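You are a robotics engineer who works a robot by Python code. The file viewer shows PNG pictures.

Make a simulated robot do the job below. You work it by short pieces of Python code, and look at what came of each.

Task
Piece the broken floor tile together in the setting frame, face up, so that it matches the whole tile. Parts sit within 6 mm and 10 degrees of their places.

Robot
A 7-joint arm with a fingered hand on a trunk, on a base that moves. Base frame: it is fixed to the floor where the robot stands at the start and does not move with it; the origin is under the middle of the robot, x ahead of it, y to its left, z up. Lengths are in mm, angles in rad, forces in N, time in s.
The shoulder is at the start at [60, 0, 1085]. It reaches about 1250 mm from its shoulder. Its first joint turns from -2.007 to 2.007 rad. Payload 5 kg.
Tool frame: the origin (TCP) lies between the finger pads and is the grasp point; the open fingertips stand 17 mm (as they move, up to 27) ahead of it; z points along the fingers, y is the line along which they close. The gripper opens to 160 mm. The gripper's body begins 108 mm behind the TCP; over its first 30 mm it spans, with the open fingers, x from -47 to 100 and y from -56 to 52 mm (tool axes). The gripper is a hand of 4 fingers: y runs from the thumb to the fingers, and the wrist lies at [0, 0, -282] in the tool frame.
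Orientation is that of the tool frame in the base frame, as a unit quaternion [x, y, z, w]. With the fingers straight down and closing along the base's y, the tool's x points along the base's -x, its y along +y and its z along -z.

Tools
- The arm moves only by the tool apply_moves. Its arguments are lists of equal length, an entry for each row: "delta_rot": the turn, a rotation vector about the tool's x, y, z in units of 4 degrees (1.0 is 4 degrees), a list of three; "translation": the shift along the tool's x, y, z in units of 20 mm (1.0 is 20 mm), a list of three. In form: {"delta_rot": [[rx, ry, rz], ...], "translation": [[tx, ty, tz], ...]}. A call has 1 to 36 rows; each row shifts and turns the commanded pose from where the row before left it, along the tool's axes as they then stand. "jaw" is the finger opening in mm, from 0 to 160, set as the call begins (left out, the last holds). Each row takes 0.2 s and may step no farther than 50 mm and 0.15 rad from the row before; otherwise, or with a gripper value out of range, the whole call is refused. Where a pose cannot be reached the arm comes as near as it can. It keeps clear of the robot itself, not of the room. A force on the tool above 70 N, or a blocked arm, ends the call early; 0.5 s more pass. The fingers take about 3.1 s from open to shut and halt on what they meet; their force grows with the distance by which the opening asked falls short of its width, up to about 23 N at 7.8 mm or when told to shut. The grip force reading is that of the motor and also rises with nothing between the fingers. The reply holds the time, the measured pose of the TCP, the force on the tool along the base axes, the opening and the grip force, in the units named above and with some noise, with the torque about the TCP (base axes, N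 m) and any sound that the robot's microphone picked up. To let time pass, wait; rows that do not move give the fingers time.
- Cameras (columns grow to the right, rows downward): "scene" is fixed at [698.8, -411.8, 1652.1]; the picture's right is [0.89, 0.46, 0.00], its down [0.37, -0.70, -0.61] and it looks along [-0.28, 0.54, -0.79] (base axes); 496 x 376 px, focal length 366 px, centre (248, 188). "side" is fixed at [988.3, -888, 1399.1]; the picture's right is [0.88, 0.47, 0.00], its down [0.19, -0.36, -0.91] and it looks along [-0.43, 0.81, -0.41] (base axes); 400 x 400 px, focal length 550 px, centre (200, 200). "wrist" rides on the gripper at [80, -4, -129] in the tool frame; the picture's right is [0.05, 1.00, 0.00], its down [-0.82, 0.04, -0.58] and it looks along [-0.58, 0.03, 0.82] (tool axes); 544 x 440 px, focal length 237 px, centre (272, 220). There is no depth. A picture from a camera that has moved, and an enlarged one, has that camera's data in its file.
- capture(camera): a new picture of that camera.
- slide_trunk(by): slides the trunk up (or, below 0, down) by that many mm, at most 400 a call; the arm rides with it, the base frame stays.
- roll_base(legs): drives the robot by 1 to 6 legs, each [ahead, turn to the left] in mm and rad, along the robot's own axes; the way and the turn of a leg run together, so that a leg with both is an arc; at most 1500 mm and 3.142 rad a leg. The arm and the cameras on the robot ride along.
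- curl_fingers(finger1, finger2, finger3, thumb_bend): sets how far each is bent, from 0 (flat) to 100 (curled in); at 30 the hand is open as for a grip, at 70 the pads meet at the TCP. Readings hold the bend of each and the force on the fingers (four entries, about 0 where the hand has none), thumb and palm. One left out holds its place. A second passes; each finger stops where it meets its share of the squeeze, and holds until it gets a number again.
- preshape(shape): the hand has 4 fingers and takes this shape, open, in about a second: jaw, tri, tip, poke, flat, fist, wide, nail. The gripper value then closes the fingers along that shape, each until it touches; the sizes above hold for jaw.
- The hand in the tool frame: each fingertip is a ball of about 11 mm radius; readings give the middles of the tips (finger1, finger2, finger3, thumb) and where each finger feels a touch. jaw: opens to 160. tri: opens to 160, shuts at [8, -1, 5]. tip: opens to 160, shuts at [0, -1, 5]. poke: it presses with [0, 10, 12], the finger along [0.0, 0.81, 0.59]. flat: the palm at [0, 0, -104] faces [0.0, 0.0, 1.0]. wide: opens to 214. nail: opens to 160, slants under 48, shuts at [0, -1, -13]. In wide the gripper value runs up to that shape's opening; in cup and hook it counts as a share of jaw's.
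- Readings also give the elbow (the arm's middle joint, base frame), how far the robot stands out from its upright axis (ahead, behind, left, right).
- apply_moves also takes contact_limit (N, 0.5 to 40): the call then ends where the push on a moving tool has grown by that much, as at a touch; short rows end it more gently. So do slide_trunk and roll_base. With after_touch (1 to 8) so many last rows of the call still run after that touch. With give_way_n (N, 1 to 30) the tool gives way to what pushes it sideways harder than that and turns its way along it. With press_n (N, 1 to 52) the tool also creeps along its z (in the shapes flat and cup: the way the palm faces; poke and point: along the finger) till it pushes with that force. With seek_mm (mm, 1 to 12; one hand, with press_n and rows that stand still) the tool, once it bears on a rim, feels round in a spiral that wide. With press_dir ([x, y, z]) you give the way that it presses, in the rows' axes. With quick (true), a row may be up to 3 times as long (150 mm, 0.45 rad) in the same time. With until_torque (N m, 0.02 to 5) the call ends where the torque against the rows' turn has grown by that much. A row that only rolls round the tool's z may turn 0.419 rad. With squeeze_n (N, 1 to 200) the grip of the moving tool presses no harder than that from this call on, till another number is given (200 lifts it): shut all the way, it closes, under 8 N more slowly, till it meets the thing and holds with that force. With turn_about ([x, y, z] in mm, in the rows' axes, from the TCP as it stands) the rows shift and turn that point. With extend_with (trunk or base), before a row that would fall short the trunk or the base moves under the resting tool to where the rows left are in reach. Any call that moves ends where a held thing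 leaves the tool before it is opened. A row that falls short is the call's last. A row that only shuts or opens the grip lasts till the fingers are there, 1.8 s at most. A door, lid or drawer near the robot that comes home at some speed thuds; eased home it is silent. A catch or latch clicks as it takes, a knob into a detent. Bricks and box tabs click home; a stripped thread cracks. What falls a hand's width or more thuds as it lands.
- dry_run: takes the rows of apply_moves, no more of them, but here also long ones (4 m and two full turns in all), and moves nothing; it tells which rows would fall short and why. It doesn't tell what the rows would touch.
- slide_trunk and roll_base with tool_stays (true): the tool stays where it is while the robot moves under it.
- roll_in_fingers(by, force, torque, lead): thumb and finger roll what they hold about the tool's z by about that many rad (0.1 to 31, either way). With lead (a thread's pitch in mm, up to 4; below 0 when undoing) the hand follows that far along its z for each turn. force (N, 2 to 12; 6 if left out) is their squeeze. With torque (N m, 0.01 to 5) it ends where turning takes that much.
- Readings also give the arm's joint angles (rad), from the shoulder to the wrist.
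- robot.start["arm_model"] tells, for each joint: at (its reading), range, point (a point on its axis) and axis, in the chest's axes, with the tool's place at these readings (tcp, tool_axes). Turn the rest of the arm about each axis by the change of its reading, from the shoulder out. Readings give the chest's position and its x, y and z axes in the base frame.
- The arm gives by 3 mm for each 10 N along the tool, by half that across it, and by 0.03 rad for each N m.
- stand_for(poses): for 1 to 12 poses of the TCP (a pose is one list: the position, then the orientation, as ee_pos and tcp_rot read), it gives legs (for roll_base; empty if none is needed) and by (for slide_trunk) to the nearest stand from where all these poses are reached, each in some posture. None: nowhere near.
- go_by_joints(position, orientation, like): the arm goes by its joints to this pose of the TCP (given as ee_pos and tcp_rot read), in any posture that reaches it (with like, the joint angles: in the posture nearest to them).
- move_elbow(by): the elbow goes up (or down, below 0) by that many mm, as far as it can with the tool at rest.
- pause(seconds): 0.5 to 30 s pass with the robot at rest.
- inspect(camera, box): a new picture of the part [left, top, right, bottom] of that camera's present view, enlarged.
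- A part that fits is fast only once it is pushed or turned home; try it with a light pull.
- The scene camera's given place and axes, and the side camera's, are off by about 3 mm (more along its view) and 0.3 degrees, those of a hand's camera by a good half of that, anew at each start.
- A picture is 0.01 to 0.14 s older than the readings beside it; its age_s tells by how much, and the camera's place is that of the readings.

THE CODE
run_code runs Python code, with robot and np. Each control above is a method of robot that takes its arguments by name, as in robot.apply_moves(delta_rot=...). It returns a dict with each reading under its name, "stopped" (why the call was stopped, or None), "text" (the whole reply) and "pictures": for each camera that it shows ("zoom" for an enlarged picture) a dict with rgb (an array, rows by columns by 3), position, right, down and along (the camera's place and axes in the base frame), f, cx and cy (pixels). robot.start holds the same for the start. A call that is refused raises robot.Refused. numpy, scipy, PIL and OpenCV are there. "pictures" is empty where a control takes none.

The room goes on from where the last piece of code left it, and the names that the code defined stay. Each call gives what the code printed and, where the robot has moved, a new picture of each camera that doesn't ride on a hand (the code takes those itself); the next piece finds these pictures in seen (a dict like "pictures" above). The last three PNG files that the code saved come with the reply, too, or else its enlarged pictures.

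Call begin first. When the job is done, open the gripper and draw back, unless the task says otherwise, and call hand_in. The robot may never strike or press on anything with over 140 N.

Request:
begin()

```text
The code runs in /workdir/runs/start0.
time_s: 0.0
ee_pos: [368.4, 521.3, 1066.6]
tcp_rot: [0.0, 1.0, 0.0, 0.0]
force: [0.0, 0.3, 0.5]
wrist_torque: [-0.03, 0.0, -0.04]
opening: 160.0
gripper_force: 0.1
shape: jaw
bend: [30.0, 30.0, 30.0, 30.0]
finger forces: [0.0, 0.1, 0.0, 0.1, 0.0, 0.1]
fingertips: [[29.8, 89.7, 6.9], [0.5, 89.7, 8.5], [-29.4, 89.6, 6.9], [-0.5, -92.0, 4.0]]
joint angles: [-0.532, 0.353, 0.623, 1.813, -0.234, 1.051, -0.328]
elbow: [224.0, 123.8, 1539.9]
trunk travel left (down, up): [-440.0, 550.0]
robot x, y, heading: [-0.2, 0.0, -0.0]
stands out: [426.0, 310.0, 623.0, 350.0]
chest position: [-0.4, -0.7, 1085.5]
chest axes: [[1.0, 0.0, 0.0], [0.0, 1.0, -0.0002], [0.0, 0.0002, 1.0]]
at 0 s; pictures: scene, side
```

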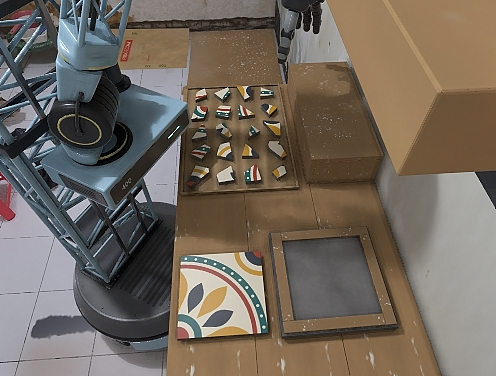

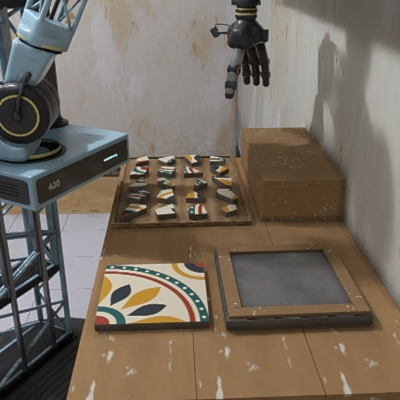

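```python
print({k:(v if k!='pictures' else None) for k,v in robot.start.items() if k!='text'})
from PIL import Image
def save(p,name,sc=1):
    im=Image.fromarray(p['rgb'] if isinstance(p,dict) else p)
    if sc!=1: im=im.resize((int(im.width*sc),int(im.height*sc)),Image.LANCZOS)
    im.save(name)
a=robot.inspect(camera='scene',box=[175,75,305,200]); save(a['pictures']['zoom'],'a.png')
print(a['text']); print({k:v for k,v in a['pictures']['zoom'].items() if k!='rgb'}, a['pictures']['zoom']['rgb'].shape)
b=robot.inspect(camera='scene',box=[170,215,410,350]); save(b['pictures']['zoom'],'b.png')
c=robot.capture(camera='wrist'); save(c['pictures']['wrist'],'c.png',2)
```

```text
{'stopped': None, 'time_s': 0.0, 'ee_pos': [368.4, 521.3, 1066.6], 'tcp_rot': [0.0, 1.0, 0.0, 0.0], 'force': [0.0, 0.3, 0.5], 'wrist_torque': [-0.03, 0.0, -0.04], 'opening': 160.0, 'gripper_force': 0.1, 'shape': 'jaw', 'bend': [30.0, 30.0, 30.0, 30.0], 'finger forces': [0.0, 0.1, 0.0, 0.1, 0.0, 0.1], 'fingertips': [[29.8, 89.7, 6.9], [0.5, 89.7, 8.5], [-29.4, 89.6, 6.9], [-0.5, -92.0, 4.0]], 'joint angles': [-0.532, 0.353, 0.623, 1.813, -0.234, 1.051, -0.328], 'elbow': [224.0, 123.8, 1539.9], 'trunk travel left (down, up)': [-440.0, 550.0], 'robot x, y, heading': [-0.2, 0.0, -0.0], 'stands out': [426.0, 310.0, 623.0, 350.0], 'chest position': [-0.4, -0.7, 1085.5], 'chest axes': [[1.0, 0.0, 0.0], [0.0, 1.0, -0.0002], [0.0, 0.0002, 1.0]], 'pictures': None, 'arm_model': {'at': [-0.53215, 0.35221, 0.62238, 1.8134, -0.23353, 1.04999, -0.32847], 'range': [[-1.95477, 1.95477], [-0.31416, 2.70526], [-2.56563, 2.56563], [0.03491, 2.56563], [-2.86234, 2.86234], [-2.00713, 2.00713], [-3.00197, 3.00197]], 'point': [[60.0, -0.2, -99.9], [59.9, -0.3, 0.1], [104.5, 25.9, 140.7], [223.9, 125.4, 456.6], [281.3, 263.1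, 419.7], [368.9, 520.4, 263.8], [368.8, 520.5, 193.8]], 'axis': [[0.0, 0.0002, -1.0], [-0.5074, 0.8617, 0.0002], [0.2972, 0.1748, 0.9387], [-0.8838, 0.4224, 0.2012], [0.2793, 0.8213, -0.4974], [-0.9466, 0.3223, 0.0005], [-0.0004, 0.0004, -1.0]], 'slides': [False, False, False, False, False, False, False], 'tcp': [368.8, 520.5, -17.9], 'tool_axes': [[-1.0, -0.0004, 0.0004], [-0.0004, 1.0, 0.0004], [-0.0004, 0.0004, -1.0]]}}
3.01 times; it has an f, cx and cy of its own
{'position': array([ 698.8, -411.8, 1652.1]), 'right': array([0.8872, 0.4615, 0.    ]), 'down': array([ 0.3664, -0.7044, -0.6079]), 'along': array([-0.2805,  0.5393, -0.794 ]), 'f': 1100.6, 'cx': 272.1, 'cy': 339.9, 'age_s': 0.047} (376, 496, 3)
at 0 s; pictures: a.png, b.png, c.png
```

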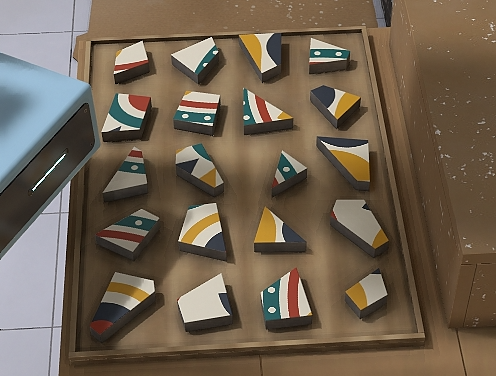

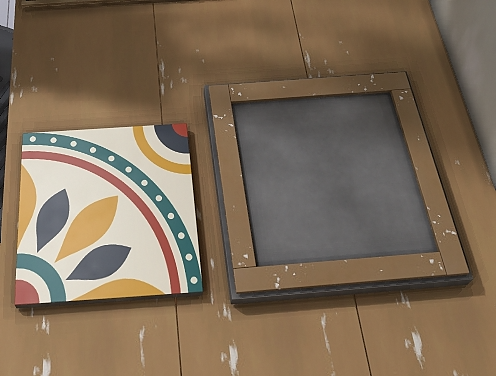

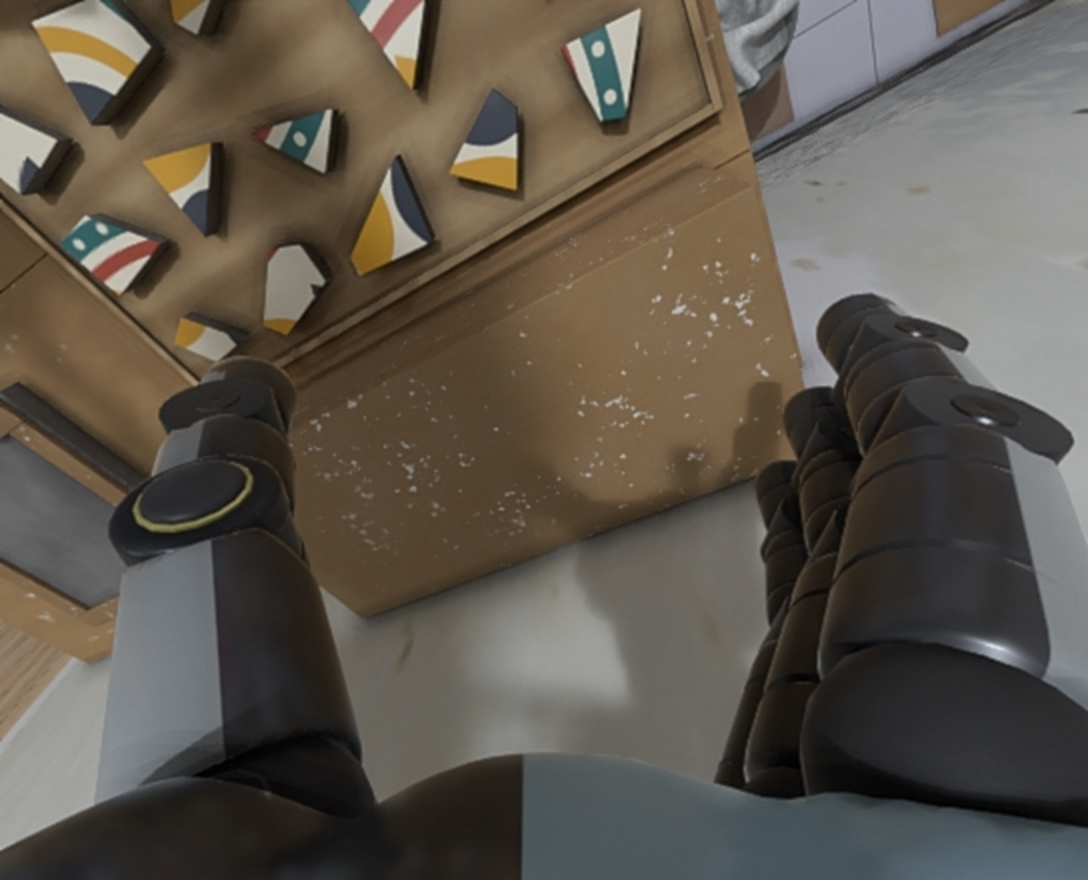

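```python
import cv2, pickle, time
from scipy.spatial.transform import Rotation as Rot
def zoom(cam,box):
    return robot.inspect(camera=cam,box=box)['pictures']['zoom']
def ray(p,u,v):
    d=np.array(p['along'])+np.array(p['right'])*(u-p['cx'])/p['f']+np.array(p['down'])*(v-p['cy'])/p['f']
    return np.array(p['position'],float),d/np.linalg.norm(d)
def onz(p,u,v,z):
    o,d=ray(p,u,v); return o+d*(z-o[2])/d[2]
def proj(p,X):
    X=np.asarray(X,float)-np.array(p['position'])
    z=X@np.array(p['along'])
    return np.stack([p['cx']+p['f']*(X@np.array(p['right']))/z,p['cy']+p['f']*(X@np.array(p['down']))/z],-1)
def tri(obs):
    A=np.zeros((3,3));b=np.zeros(3)
    for p,u,v in obs:
        o,d=ray(p,u,v);M=np.eye(3)-np.outer(d,d);A+=M;b+=M@o
    X=np.linalg.solve(A,b)
    return X,[np.round(proj(p,X)-[u,v],1) for p,u,v in obs]
z1=zoom('scene',[170,240,280,345]); save(z1,'a.png',2)
z2=zoom('side',[85,245,225,345]); save(z2,'b.png',2)
z3=zoom('side',[205,230,385,345]); save(z3,'c.png',2)
for z in (z1,z2,z3): print(z['rgb'].shape,z['f'])
```

```text
(376, 496, 3) 1310.3
(400, 400, 3) 1570.0
(400, 400, 3) 1221.1
at 0 s; pictures: a.png, b.png, c.png
```

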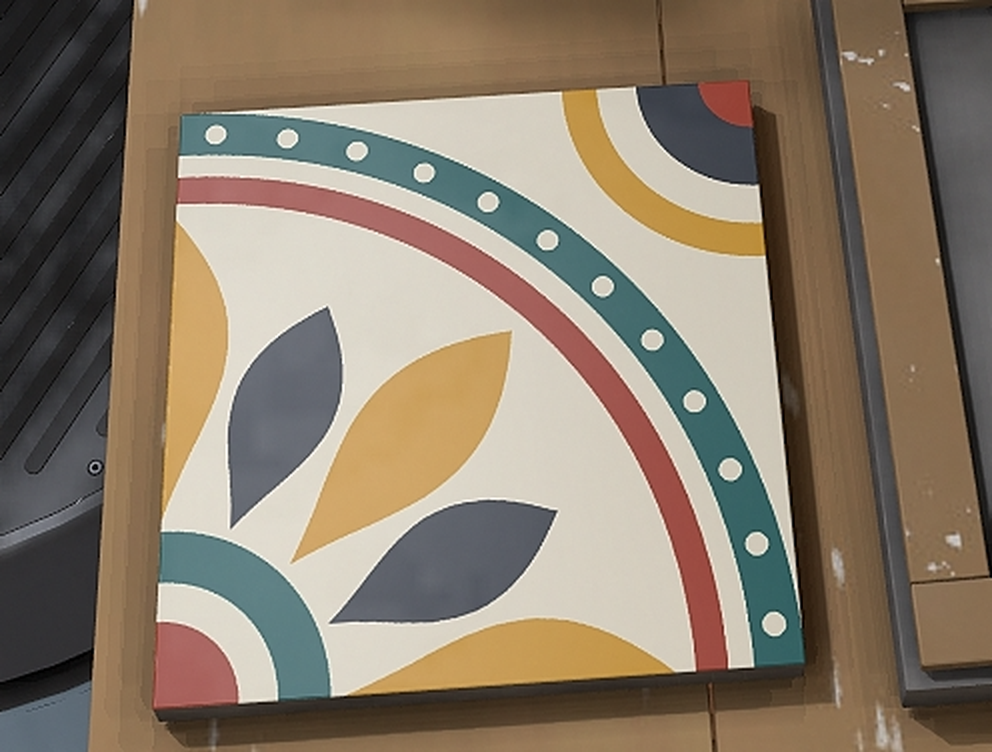

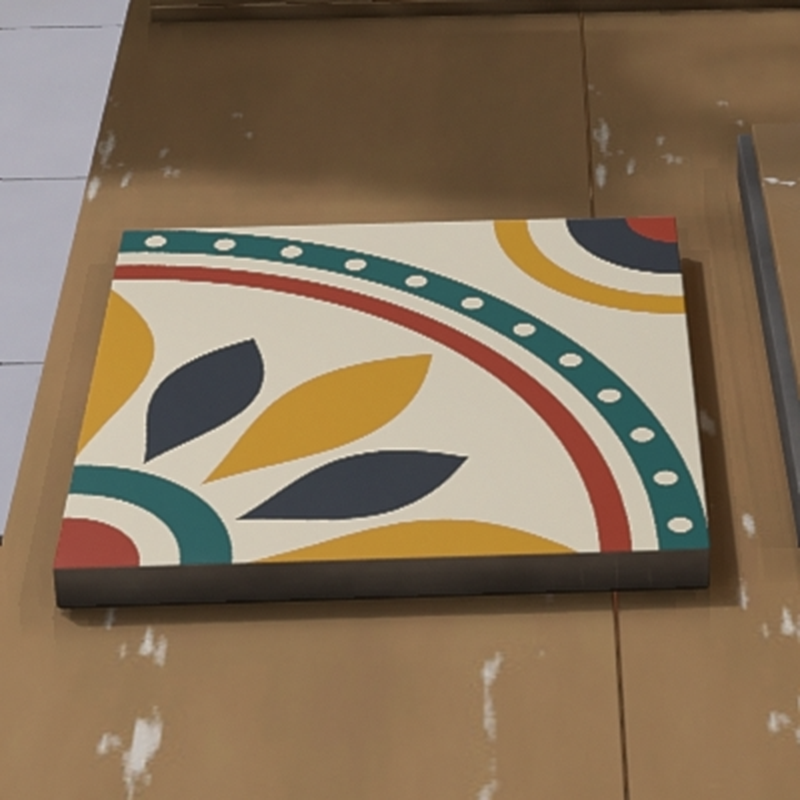

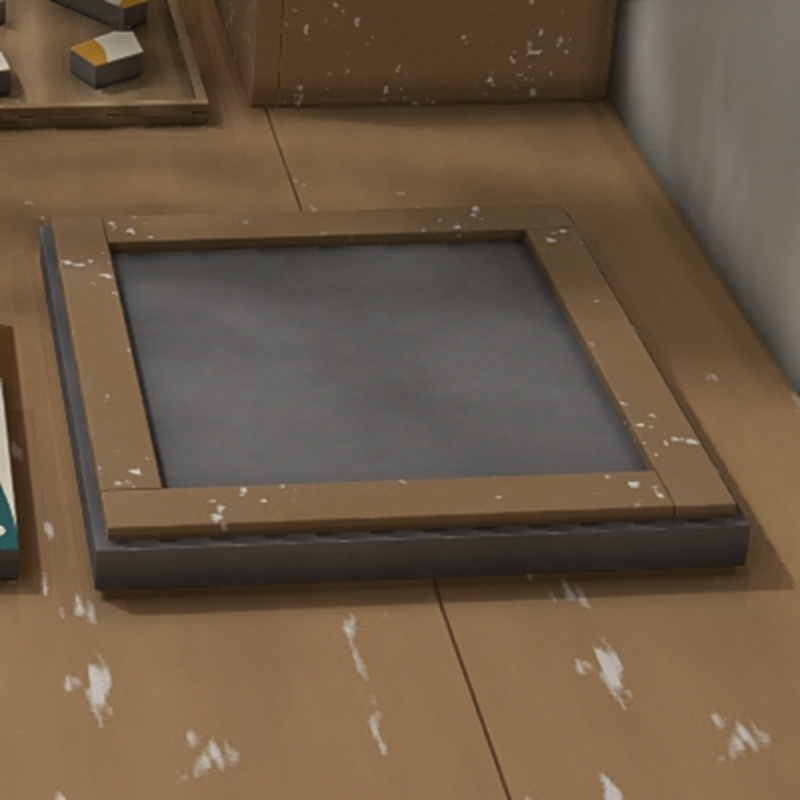

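```python
c1=[(181,115),(750,80),(804,662),(153,708)]
c2=[(122,231),(676,217),(708,547),(54,569)]
T=[]
for a,b in zip(c1,c2):
    X,e=tri([(z1,a[0]/2,a[1]/2),(z2,b[0]/2,b[1]/2)]);print(X.round(1),e);T.append(X)
T=np.array(T)
print([np.linalg.norm(T[i]-T[(i+1)%4]).round(1) for i in range(4)])
z4=zoom('scene',[265,220,405,345]); save(z4,'a.png',2)
z5=zoom('scene',[180,80,300,140]); save(z5,'b.png',2)
z6=zoom('scene',[180,135,300,195]); save(z6,'c.png',2)
```

```text
[ 352.7 -113.6  815.8] [array([-0.9,  0.1]), array([ 0.8, -0. ])]
[524.   -8.7 815.1] [array([-1. ,  0.1]), array([ 1. , -0.1])]
[ 627.1 -180.9  816.5] [array([-2. ,  0.1]), array([ 2.1, -0.2])]
[ 457.  -284.6  816.1] [array([-1.3,  0.2]), array([1.3, 0. ])]
[np.float64(200.8), np.float64(200.8), np.float64(199.2), np.float64(200.3)]
at 0 s; pictures: a.png, b.png, c.png
```

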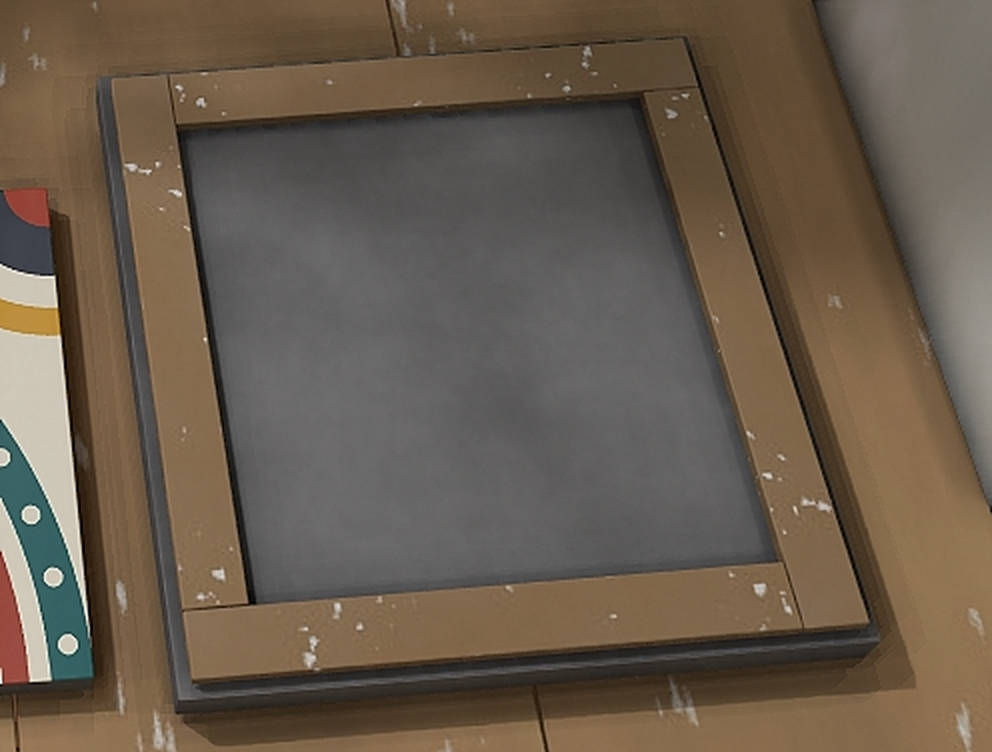

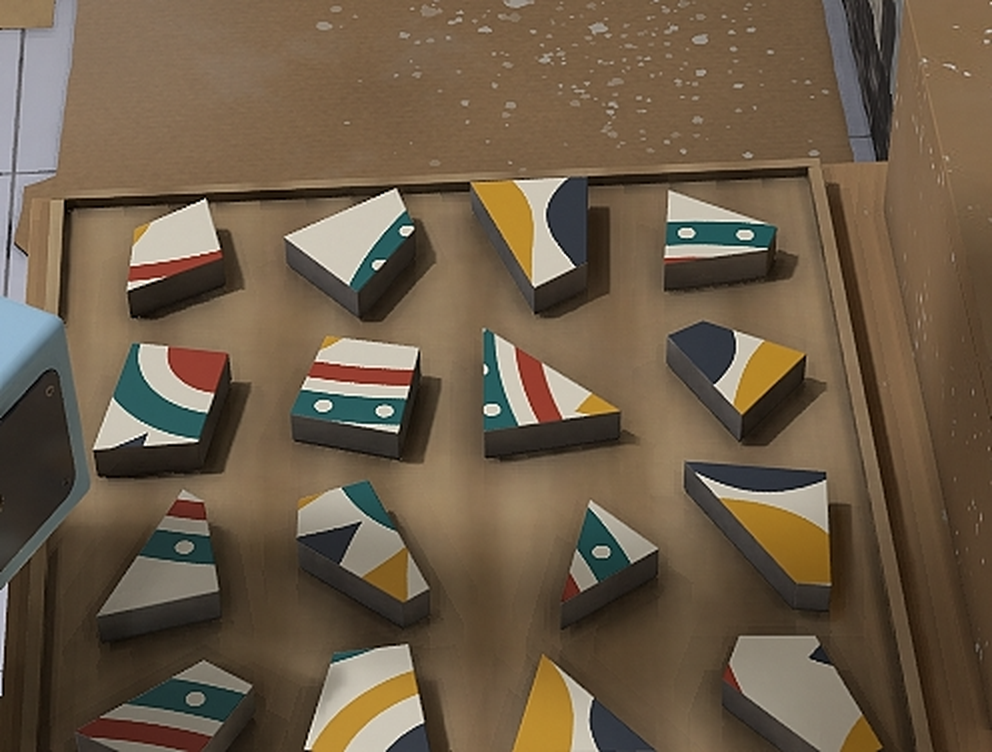

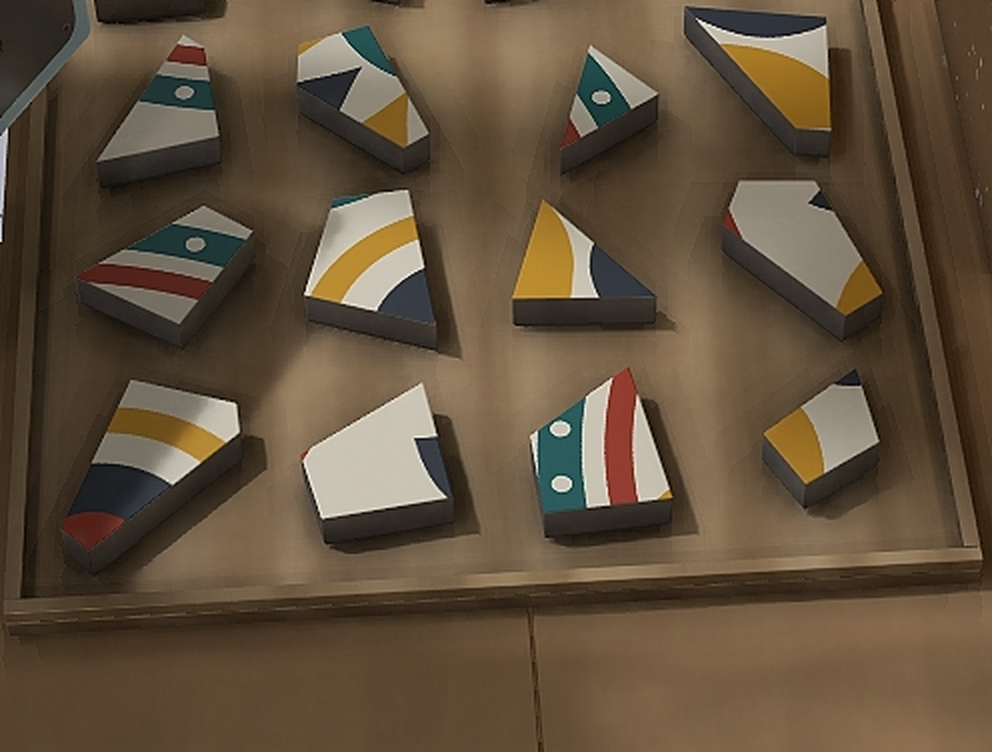

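```python
f1=[(177,125),(643,92),(783,562),(247,603)]
f2=[(107,243),(524,229),(648,470),(161,487)]
F=[]
for a,b in zip(f1,f2):
    X,e=tri([(z4,a[0]/2,a[1]/2),(z3,b[0]/2,b[1]/2)]);print(X.round(1),e);F.append(X)
F=np.array(F)
print([np.linalg.norm(F[i]-F[(i+1)%4]).round(1) for i in range(4)])
s1=zoom('side',[110,150,250,230]); save(s1,'a.png',2.5)
s2=zoom('side',[205,235,272,302]); save(s2,'b.png',2)
s3=zoom('side',[205,275,272,342]); save(s3,'c.png',2)
```

```text
[562.2  36.2 828.9] [array([-1.3,  0.1]), array([ 1.2, -0.2])]
[732.7 142.6 829.4] [array([-1.3,  0.1]), array([ 1.2, -0.3])]
[837.2 -29.7 830.4] [array([-3.6,  0.1]), array([ 3.3, -0.7])]
[ 667.5 -134.8  830.1] [array([-1.4,  0.1]), array([ 1.3, -0.2])]
[np.float64(201.0), np.float64(201.5), np.float64(199.6), np.float64(200.9)]
at 0 s; pictures: a.png, b.png, c.png
```

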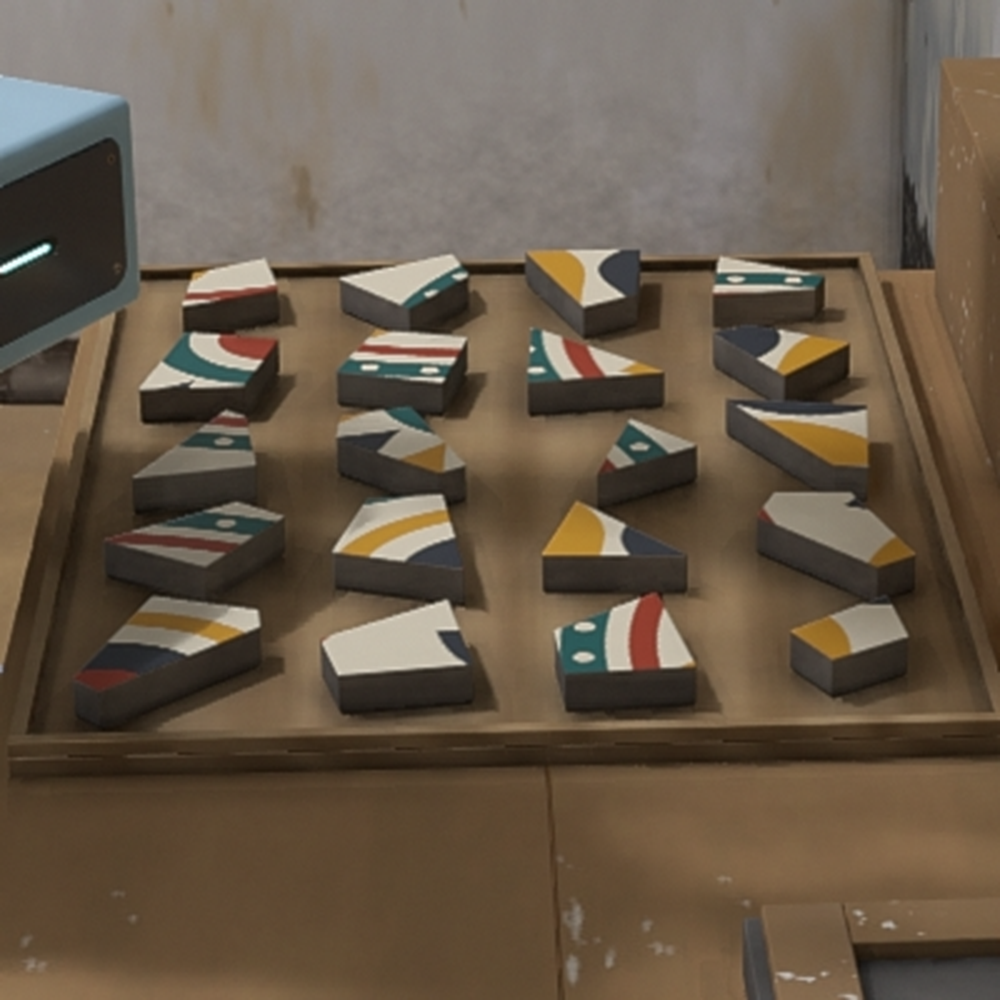

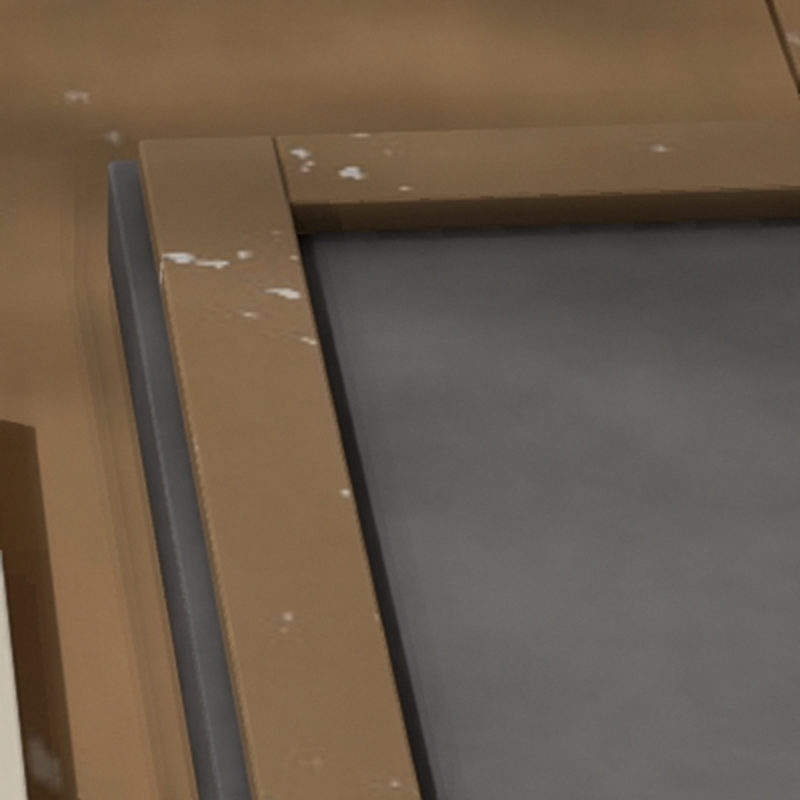

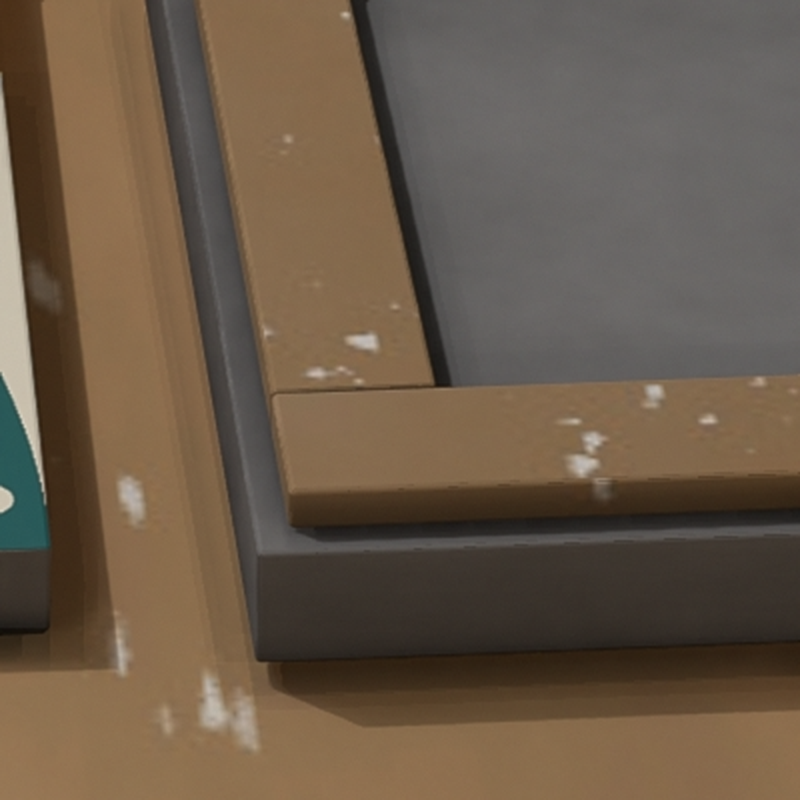

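```python
def zavg(cam,box,n=3):
    ps=[zoom(cam,box) for _ in range(n)]
    p=dict(ps[0]); p['rgb']=np.mean([q['rgb'].astype(float) for q in ps],0).round().astype(np.uint8); return p
# shard corner heights
pa=[((514,298),(543,557)),((656,296),(686,554)),((543,199),(578,501)),((629,367),(656,592)),((323,518),(339,674)),((452,498),(472,665)),((805,484),(833,659)),((132,380),(153,595)),((237,402),(260,609))]
for a,b in pa:
    X,e=tri([(z6,a[0]/2,a[1]/2),(s1,b[0]/2.5,b[1]/2.5)]);print(X.round(1),e)
for a,b in [((514,324),(543,592)),((655,322),(686,590)),((326,545),(340,712)),((807,507),(833,696))]:
    X,e=tri([(z6,a[0]/2,a[1]/2),(s1,b[0]/2.5,b[1]/2.5)]);print('bot',X.round(1),e)
for a,b in [((206,198),(266,258)),((398,188),(455,253)),((587,177),(640,249)),((669,190),(720,257)),((484,327),(531,327))]:
    X,e=tri([(z5,a[0]/2,a[1]/2),(s1,b[0]/2.5,b[1]/2.5)]);print(X.round(1),e)
def vert(p,top,bot,z):
    X=onz(p,*top,z)
    hs=np.arange(0,40,.05); P=proj(p,X[None]-np.outer(hs,[0,0,1])); i=np.argmin(np.linalg.norm(P-bot,axis=1)); return hs[i]
print('tile',vert(z2,(54/2,569/2),(59/2,608/2),816),'lip',vert(s3,(290/2,492/2),(291/2,527/2),830),'lip',vert(s2,(292/2,204/2),(296/2,234/2),830),'slab',vert(s3,(258/2,555/2),(257/2,661/2),824),'shard',vert(s1,(543/2.5,557/2.5),(543/2.5,592/2.5),822))
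TZ=[zavg('scene',[x,y,x+82,y+62]) for y in (80,110,138) for x in (178,218)]
WZ=[zavg('scene',[x,y,x+82,y+62]) for y in (243,283) for x in (172,195)]
print(TZ[0]['f'])
```

```text
[331.4 255.8 820.9] [array([0.1, 0. ]), array([-0.1, -0.1])]
[378.4 279.5 822.7] [array([-0.,  0.]), array([ 0. , -0.1])]
[318.2 305.  822.2] [array([ 0.7, -0. ]), array([-0.5, -0. ])]
[385.4 243.2 823.3] [array([-0.1,  0. ]), array([ 0.1, -0.1])]
[322.  131.4 823.3] [array([-0.,  0.]), array([ 0. , -0.1])]
[357.4 160.7 822.4] [array([0.1, 0. ]), array([-0.1, -0.1])]
[464.9 223.6 822.6] [array([0.1, 0. ]), array([-0.1, -0. ])]
[229.2 154.1 824.1] [array([0.2, 0. ]), array([-0.2, -0.1])]
[268.2 163.4 823.3] [array([0.7, 0. ]), array([-0.5, -0.1])]
bot [331.5 255.4 807. ] [array([0.1, 0. ]), array([-0.1, -0.1])]
bot [378.3 279.7 808.1] [array([0., 0.]), array([ 0. , -0.1])]
bot [322.7 130.4 809.4] [array([-0.2,  0. ]), array([ 0.2, -0.1])]
bot [465.3 225.2 807.9] [array([-0.8,  0.1]), array([ 0.7, -0.1])]
[ 59.8 482.7 821.6] [array([1.7, 0. ]), array([-1.3, -0.1])]
[130.9 527.1 822. ] [array([ 1.5, -0. ]), array([-1.2, -0. ])]
[200.  573.  821.1] [array([ 1.1, -0.1]), array([-0.9, -0. ])]
[235.5 582.4 820.3] [array([ 1. , -0.1]), array([-0.8,  0. ])]
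[207.5 462.9 821.3] [array([ 0.6, -0. ]), array([-0.5, -0. ])]
tile 14.55 lip 6.15 lip 6.050000000000001 slab 18.7 shard 14.100000000000001
2213.3
at 0 s; pictures: 041_zoom.png, 042_zoom.png, 043_zoom.png
```

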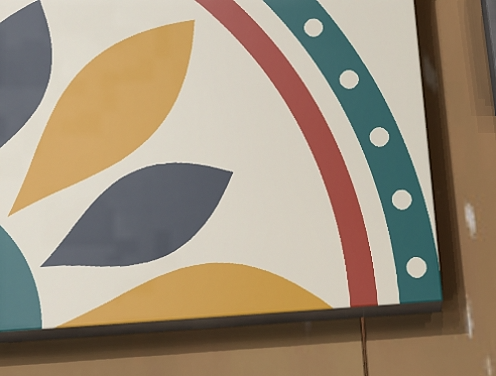

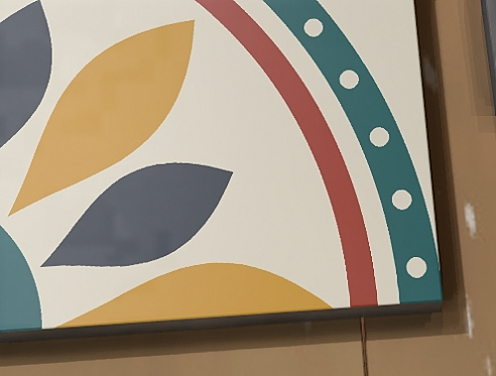

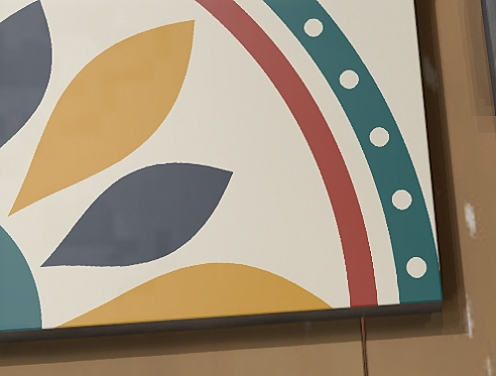

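```python
TH=np.radians(31.6)
EU=np.array([np.cos(TH),np.sin(TH),0]);EV=np.array([-np.sin(TH),np.cos(TH),0]);EZ=np.array([0,0,1.])
def W(u,v,z): return u*EU+v*EV+z*EZ
def UV(X): X=np.asarray(X); return np.stack([X@EU,X@EV],-1)
print(UV(T).round(1),UV(F).round(1))
def rect(ps,u0,u1,v0,v1,z,s=4):
    if isinstance(ps,dict): ps=[ps]
    us=u0+(np.arange(int(round((u1-u0)*s)))+.5)/s; vs=v1-(np.arange(int(round((v1-v0)*s)))+.5)/s
    U,V=np.meshgrid(us,vs); X=U[...,None]*EU+V[...,None]*EV+z*EZ
    acc=np.zeros(U.shape+(3,));wt=np.zeros(U.shape)
    for p in ps:
        P=(proj(p,X)-PIXOFF).astype(np.float32); h,w=p['rgb'].shape[:2]
        im=cv2.remap(p['rgb'],P[...,0],P[...,1],cv2.INTER_CUBIC,borderMode=cv2.BORDER_REPLICATE)
        m=np.clip(np.minimum(np.minimum(P[...,0],w-1-P[...,0]),np.minimum(P[...,1],h-1-P[...,1])),0,40)
        acc+=im*m[...,None];wt+=m
    return (acc/np.maximum(wt,1e-6)[...,None]).astype(np.uint8)
PIXOFF=0.5
print(UV([[59.8,482.7,0],[464.9,223.6,0],[229,154,0],[235,582,0]]))
tray=rect(TZ,240,560,-80,420,822,3); save(tray,'a.png')
ref=rect(WZ,230,455,-495,-270,816,4); save(ref,'b.png')
```

```text
[[ 240.9 -281.6]
 [ 441.8 -281.9]
 [ 439.3 -482.7]
 [ 240.1 -481.9]] [[ 497.8 -263.7]
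 [ 698.8 -262.5]
 [ 697.4 -464. ]
 [ 497.9 -464.6]]
[[303.86126747 379.79423393]
 [513.13110026 -53.15490521]
 [275.73929744  11.17317539]
 [505.1156268  372.56838777]]
at 0 s; pictures: a.png, b.png
```

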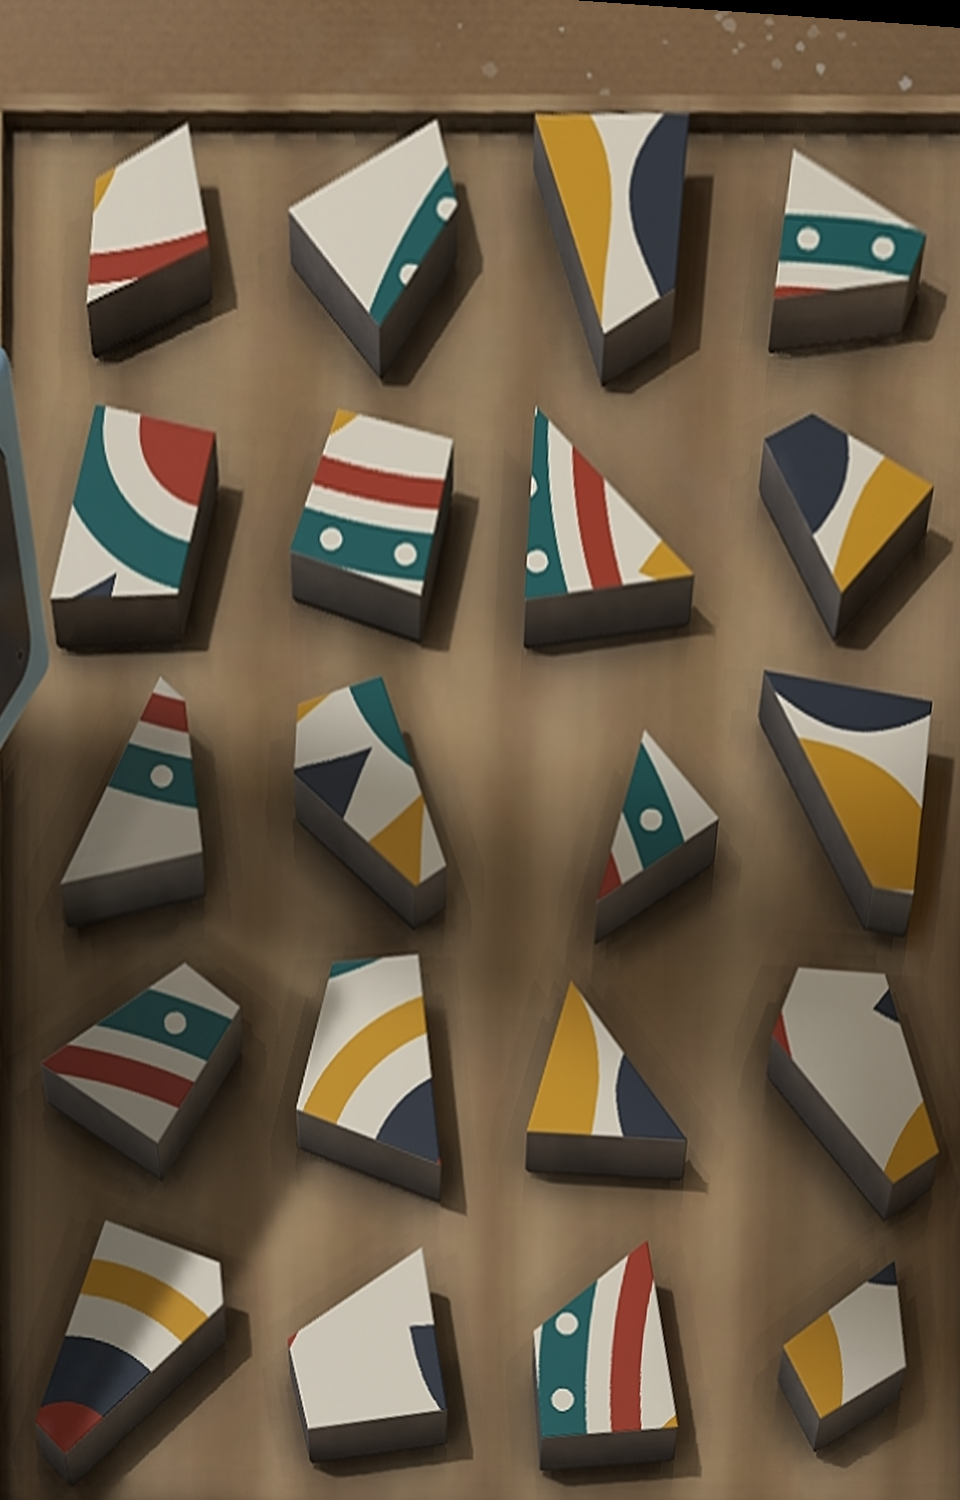

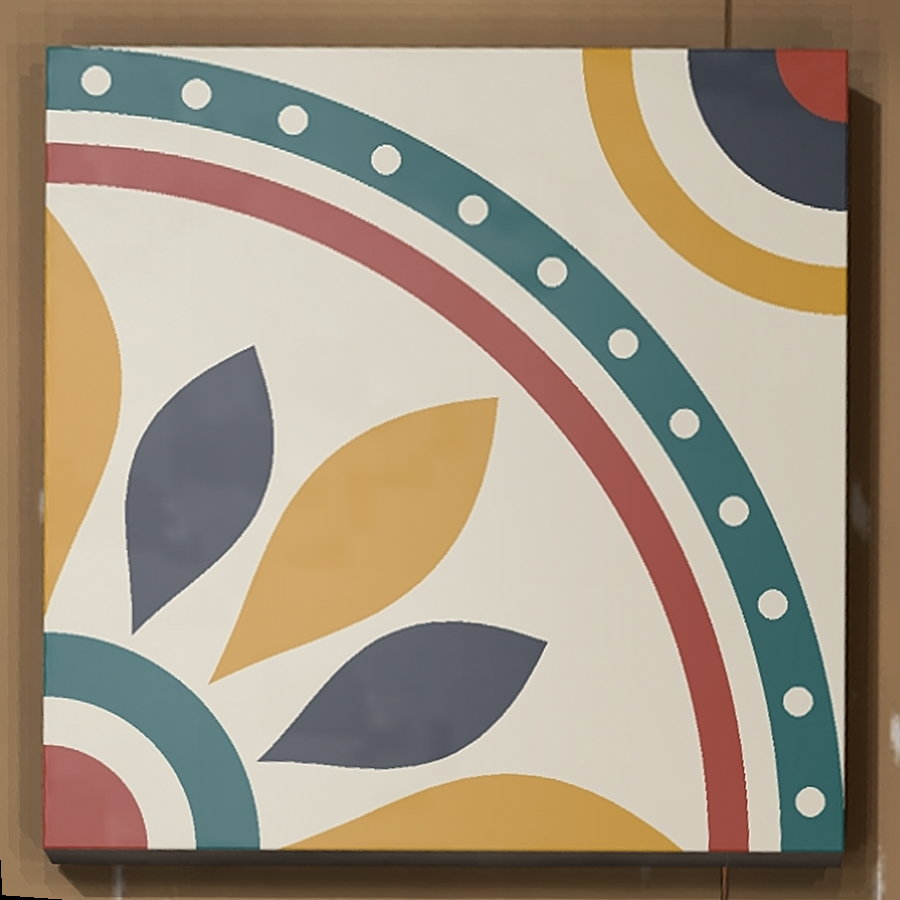

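```python
PP=[[(188,122),(208,243),(87,302),(96,180)],
[(437,120),(457,205),(378,322),(289,210)],
[(535,115),(688,114),(674,288),(604,334)],
[(793,149),(924,232),(907,282),(774,298)],
[(97,405),(215,432),(179,592),(51,598)],
[(338,409),(453,439),(421,593),(291,552)],
[(537,405),(693,575),(524,599)],
[(812,414),(933,487),(839,593),(764,439)],
[(161,676),(185,699),(203,852),(61,884)],
[(382,677),(446,866),(416,887),(294,772),(298,704)],
[(645,729),(718,819),(596,902)],
[(764,670),(932,702),(912,894),(872,888)],
[(185,963),(240,1006),(159,1143),(42,1062)],
[(332,962),(418,954),(440,1165),(297,1109)],
[(571,980),(686,1139),(527,1132)],
[(798,968),(884,974),(939,1153),(891,1184),(771,1032)],
[(106,1220),(220,1262),(222,1305),(66,1453),(36,1420)],
[(421,1248),(446,1411),(309,1429),(288,1342)],
[(647,1241),(678,1427),(541,1438),(534,1331)],
[(894,1261),(905,1366),(819,1418),(783,1346)]]
def area_c(P):
    x,y=P[:,0],P[:,1];x1,y1=np.roll(x,-1),np.roll(y,-1);c=x*y1-x1*y;A=c.sum()/2
    return A,np.array([((x+x1)*c).sum(),((y+y1)*c).sum()])/(6*A)
POLY=[np.array([(240+x/3,420-y/3) for x,y in p])[::-1] for p in PP]
print([round(area_c(p)[0]) for p in POLY],sum(area_c(p)[0] for p in POLY))
# reference by homography
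src=np.float32([(47,46),(848,49),(845,852),(43,848)])-.5
H=cv2.getPerspectiveTransform(src,np.float32([(0,0),(800,0),(800,800),(0,800)])-.5)
REF=cv2.warpPerspective(ref,H,(800,800),flags=cv2.INTER_CUBIC)
def classify(im):
    im=im.astype(float)+1; r,g,b=im[...,0],im[...,1],im[...,2]; s=r+g+b
    c=np.zeros(r.shape,int)
    c[(b>r*1.02)]=4
    c[(g>r*1.25)&(g>b*0.9)]=3
    c[(r>b*1.55)&(g>r*0.62)]=1
    c[(r>g*1.42)&(g<r*0.66)&(r>b)]=2
    return c
PAL=np.array([(230,225,210),(210,160,50),(170,60,50),(40,110,105),(55,60,80),(0,0,0)],np.uint8)
RC=classify(REF); TC=classify(tray)
save(np.hstack([PAL[RC],cv2.resize(PAL[TC],(512,800))]),'a.png')
```

```text
[1474, 1869, 2506, 1526, 2460, 2177, 1804, 1609, 1644, 1907, 947, 2276, 1899, 2295, 1360, 2228, 2420, 2018, 2141, 1147] 37706.499999999985
at 0 s; pictures: a.png
```

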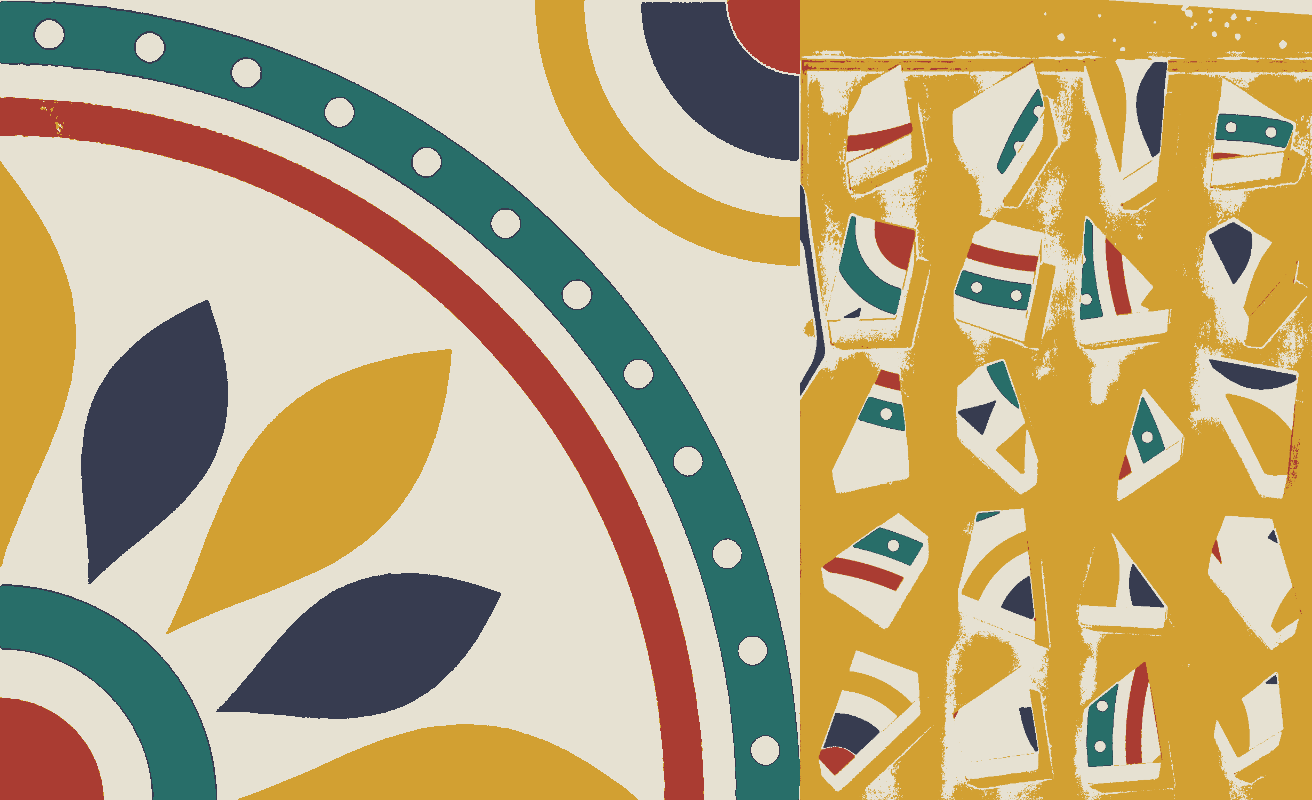

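```python
from scipy import ndimage as ndi, optimize as opt
def R2(a): return np.array([[np.cos(a),-np.sin(a)],[np.sin(a),np.cos(a)]])
def sd_poly(P,X):
    # max signed distance to edges of ccw convex polygon
    E=np.roll(P,-1,0)-P; N=np.stack([E[:,1],-E[:,0]],1); N/=np.linalg.norm(N,axis=1)[:,None]
    return (X@N.T-(P*N).sum(1)).max(-1)
CEN=[area_c(p)[1] for p in POLY]; LOC=[p-c for p,c in zip(POLY,CEN)]
def onehot(c,sig): return np.stack([cv2.GaussianBlur((c==k).astype(np.float32),(0,0),sig) for k in range(5)],-1)
RO=onehot(RC,2.4); TO=onehot(TC,1.8)
RO1=cv2.resize(RO,(200,200),interpolation=cv2.INTER_AREA)
pad=55; ROp=np.pad(RO1,((pad,pad),(pad,pad),(0,0)))
g=np.arange(-pad,pad+1.); GX,GY=np.meshgrid(g,-g); G=np.stack([GX,GY],-1)
def samp(img,x,y): return cv2.remap(img,np.float32(x),np.float32(y),cv2.INTER_LINEAR,borderMode=cv2.BORDER_CONSTANT)
def samp5(img,x,y): return np.stack([samp(np.ascontiguousarray(img[...,k]),x,y) for k in range(5)],-1)
TOk=[np.ascontiguousarray(TO[...,k]) for k in range(5)]; ROpk=[np.ascontiguousarray(ROp[...,k]) for k in range(5)]
CAND=[]
for i in range(20):
    res=[]
    for a in np.radians(np.arange(0,360,2)):
        L=G@R2(a)  # local = R(-a) g
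        m=(sd_poly(LOC[i],L)<-0.8).astype(np.float32)
        x=(L[...,0]+CEN[i][0]-240)*3-.5;y=(420-L[...,1]-CEN[i][1])*3-.5
        sc=0;n=0
        for k in range(5):
            t=samp(TOk[k],x,y)*m; n+=(t*t).sum()
            sc=sc+cv2.matchTemplate(ROpk[k],t,cv2.TM_CCORR)
        sc/=m.sum()
        j=np.unravel_index(sc.argmax(),sc.shape); res.append((sc.max(),j[1]+.5,200-j[0]-.5,a))
    res.sort(reverse=True); out=[]
    for r in res:
        if all(np.hypot(r[1]-o[1],r[2]-o[2])>8 or abs((r[3]-o[3]+np.pi)%(2*np.pi)-np.pi)>.4 for o in out): out.append(r)
        if len(out)==4:break
    CAND.append(out); print(i,[(round(float(o[0]),3),o[1],o[2],round(np.degrees(o[3]))) for o in out[:3]])
```

```text
0 [(0.96, np.float64(153.5), np.float64(23.5), 86), (0.958, np.float64(91.5), np.float64(125.5), 132), (0.947, np.float64(139.5), np.float64(68.5), 104)]
1 [(0.954, np.float64(180.5), np.float64(105.5), 240), (0.928, np.float64(120.5), np.float64(170.5), 264), (0.825, np.float64(178.5), np.float64(113.5), 222)]
2 [(0.955, np.float64(18.5), np.float64(96.5), 342), (0.955, np.float64(80.5), np.float64(54.5), 298), (0.919, np.float64(54.5), np.float64(80.5), 150)]
3 [(0.888, np.float64(166.5), np.float64(98.5), 306), (0.885, np.float64(177.5), np.float64(76.5), 300), (0.882, np.float64(94.5), np.float64(168.5), 336)]
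4 [(0.931, np.float64(21.5), np.float64(30.5), 194), (0.818, np.float64(28.5), np.float64(24.5), 176), (0.772, np.float64(14.5), np.float64(34.5), 210)]
5 [(0.901, np.float64(174.5), np.float64(22.5), 108), (0.899, np.float64(107.5), np.float64(138.5), 154), (0.896, np.float64(162.5), np.float64(66.5), 124)]
6 [(0.895, np.float64(136.5), np.float64(108.5), 210), (0.856, np.float64(20.5), np.float64(172.5), 256), (0.848, np.float64(159.5), np.float64(69.5), 194)]
7 [(0.955, np.float64(98.5), np.float64(21.5), 310), (0.955, np.float64(54.5), np.float64(84.5), 356), (0.952, np.float64(81.5), np.float64(52.5), 144)]
8 [(0.935, np.float64(91.5), np.float64(177.5), 168), (0.92, np.float64(167.5), np.float64(108.5), 138), (0.842, np.float64(168.5), np.float64(104.5), 114)]
9 [(0.932, np.float64(57.5), np.float64(30.5), 160), (0.807, np.float64(19.5), np.float64(61.5), 206), (0.75, np.float64(60.5), np.float64(34.5), 136)]
10 [(0.897, np.float64(144.5), np.float64(127.5), 20), (0.896, np.float64(126.5), np.float64(145.5), 28), (0.894, np.float64(172.5), np.float64(86.5), 4)]
11 [(0.954, np.float64(68.5), np.float64(91.5), 78), (0.839, np.float64(64.5), np.float64(82.5), 64), (0.821, np.float64(114.5), np.float64(17.5), 36)]
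12 [(0.91, np.float64(169.5), np.float64(62.5), 308), (0.908, np.float64(147.5), np.float64(104.5), 324), (0.907, np.float64(159.5), np.float64(84.5), 316)]
13 [(0.947, np.float64(173.5), np.float64(149.5), 110), (0.94, np.float64(154.5), np.float64(165.5), 86), (0.939, np.float64(165.5), np.float64(154.5), 100)]
14 [(0.954, np.float64(80.5), np.float64(59.5), 302), (0.954, np.float64(58.5), np.float64(78.5), 154), (0.925, np.float64(102.5), np.float64(16.5), 106)]
15 [(0.978, np.float64(39.5), np.float64(140.5), 236), (0.977, np.float64(127.5), np.float64(70.5), 192), (0.918, np.float64(126.5), np.float64(78.5), 178)]
16 [(0.951, np.float64(158.5), np.float64(176.5), 144), (0.943, np.float64(163.5), np.float64(169.5), 156), (0.931, np.float64(169.5), np.float64(163.5), 166)]
17 [(0.985, np.float64(123.5), np.float64(67.5), 240), (0.985, np.float64(40.5), np.float64(135.5), 284), (0.953, np.float64(128.5), np.float64(60.5), 218)]
18 [(0.896, np.float64(172.5), np.float64(43.5), 198), (0.895, np.float64(164.5), np.float64(66.5), 206), (0.895, np.float64(142.5), np.float64(106.5), 220)]
19 [(0.972, np.float64(78.5), np.float64(107.5), 106), (0.971, np.float64(132.5), np.float64(20.5), 62), (0.959, np.float64(106.5), np.float64(76.5), 318)]
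at 0 s; pictures: none, as the robot has not moved
```

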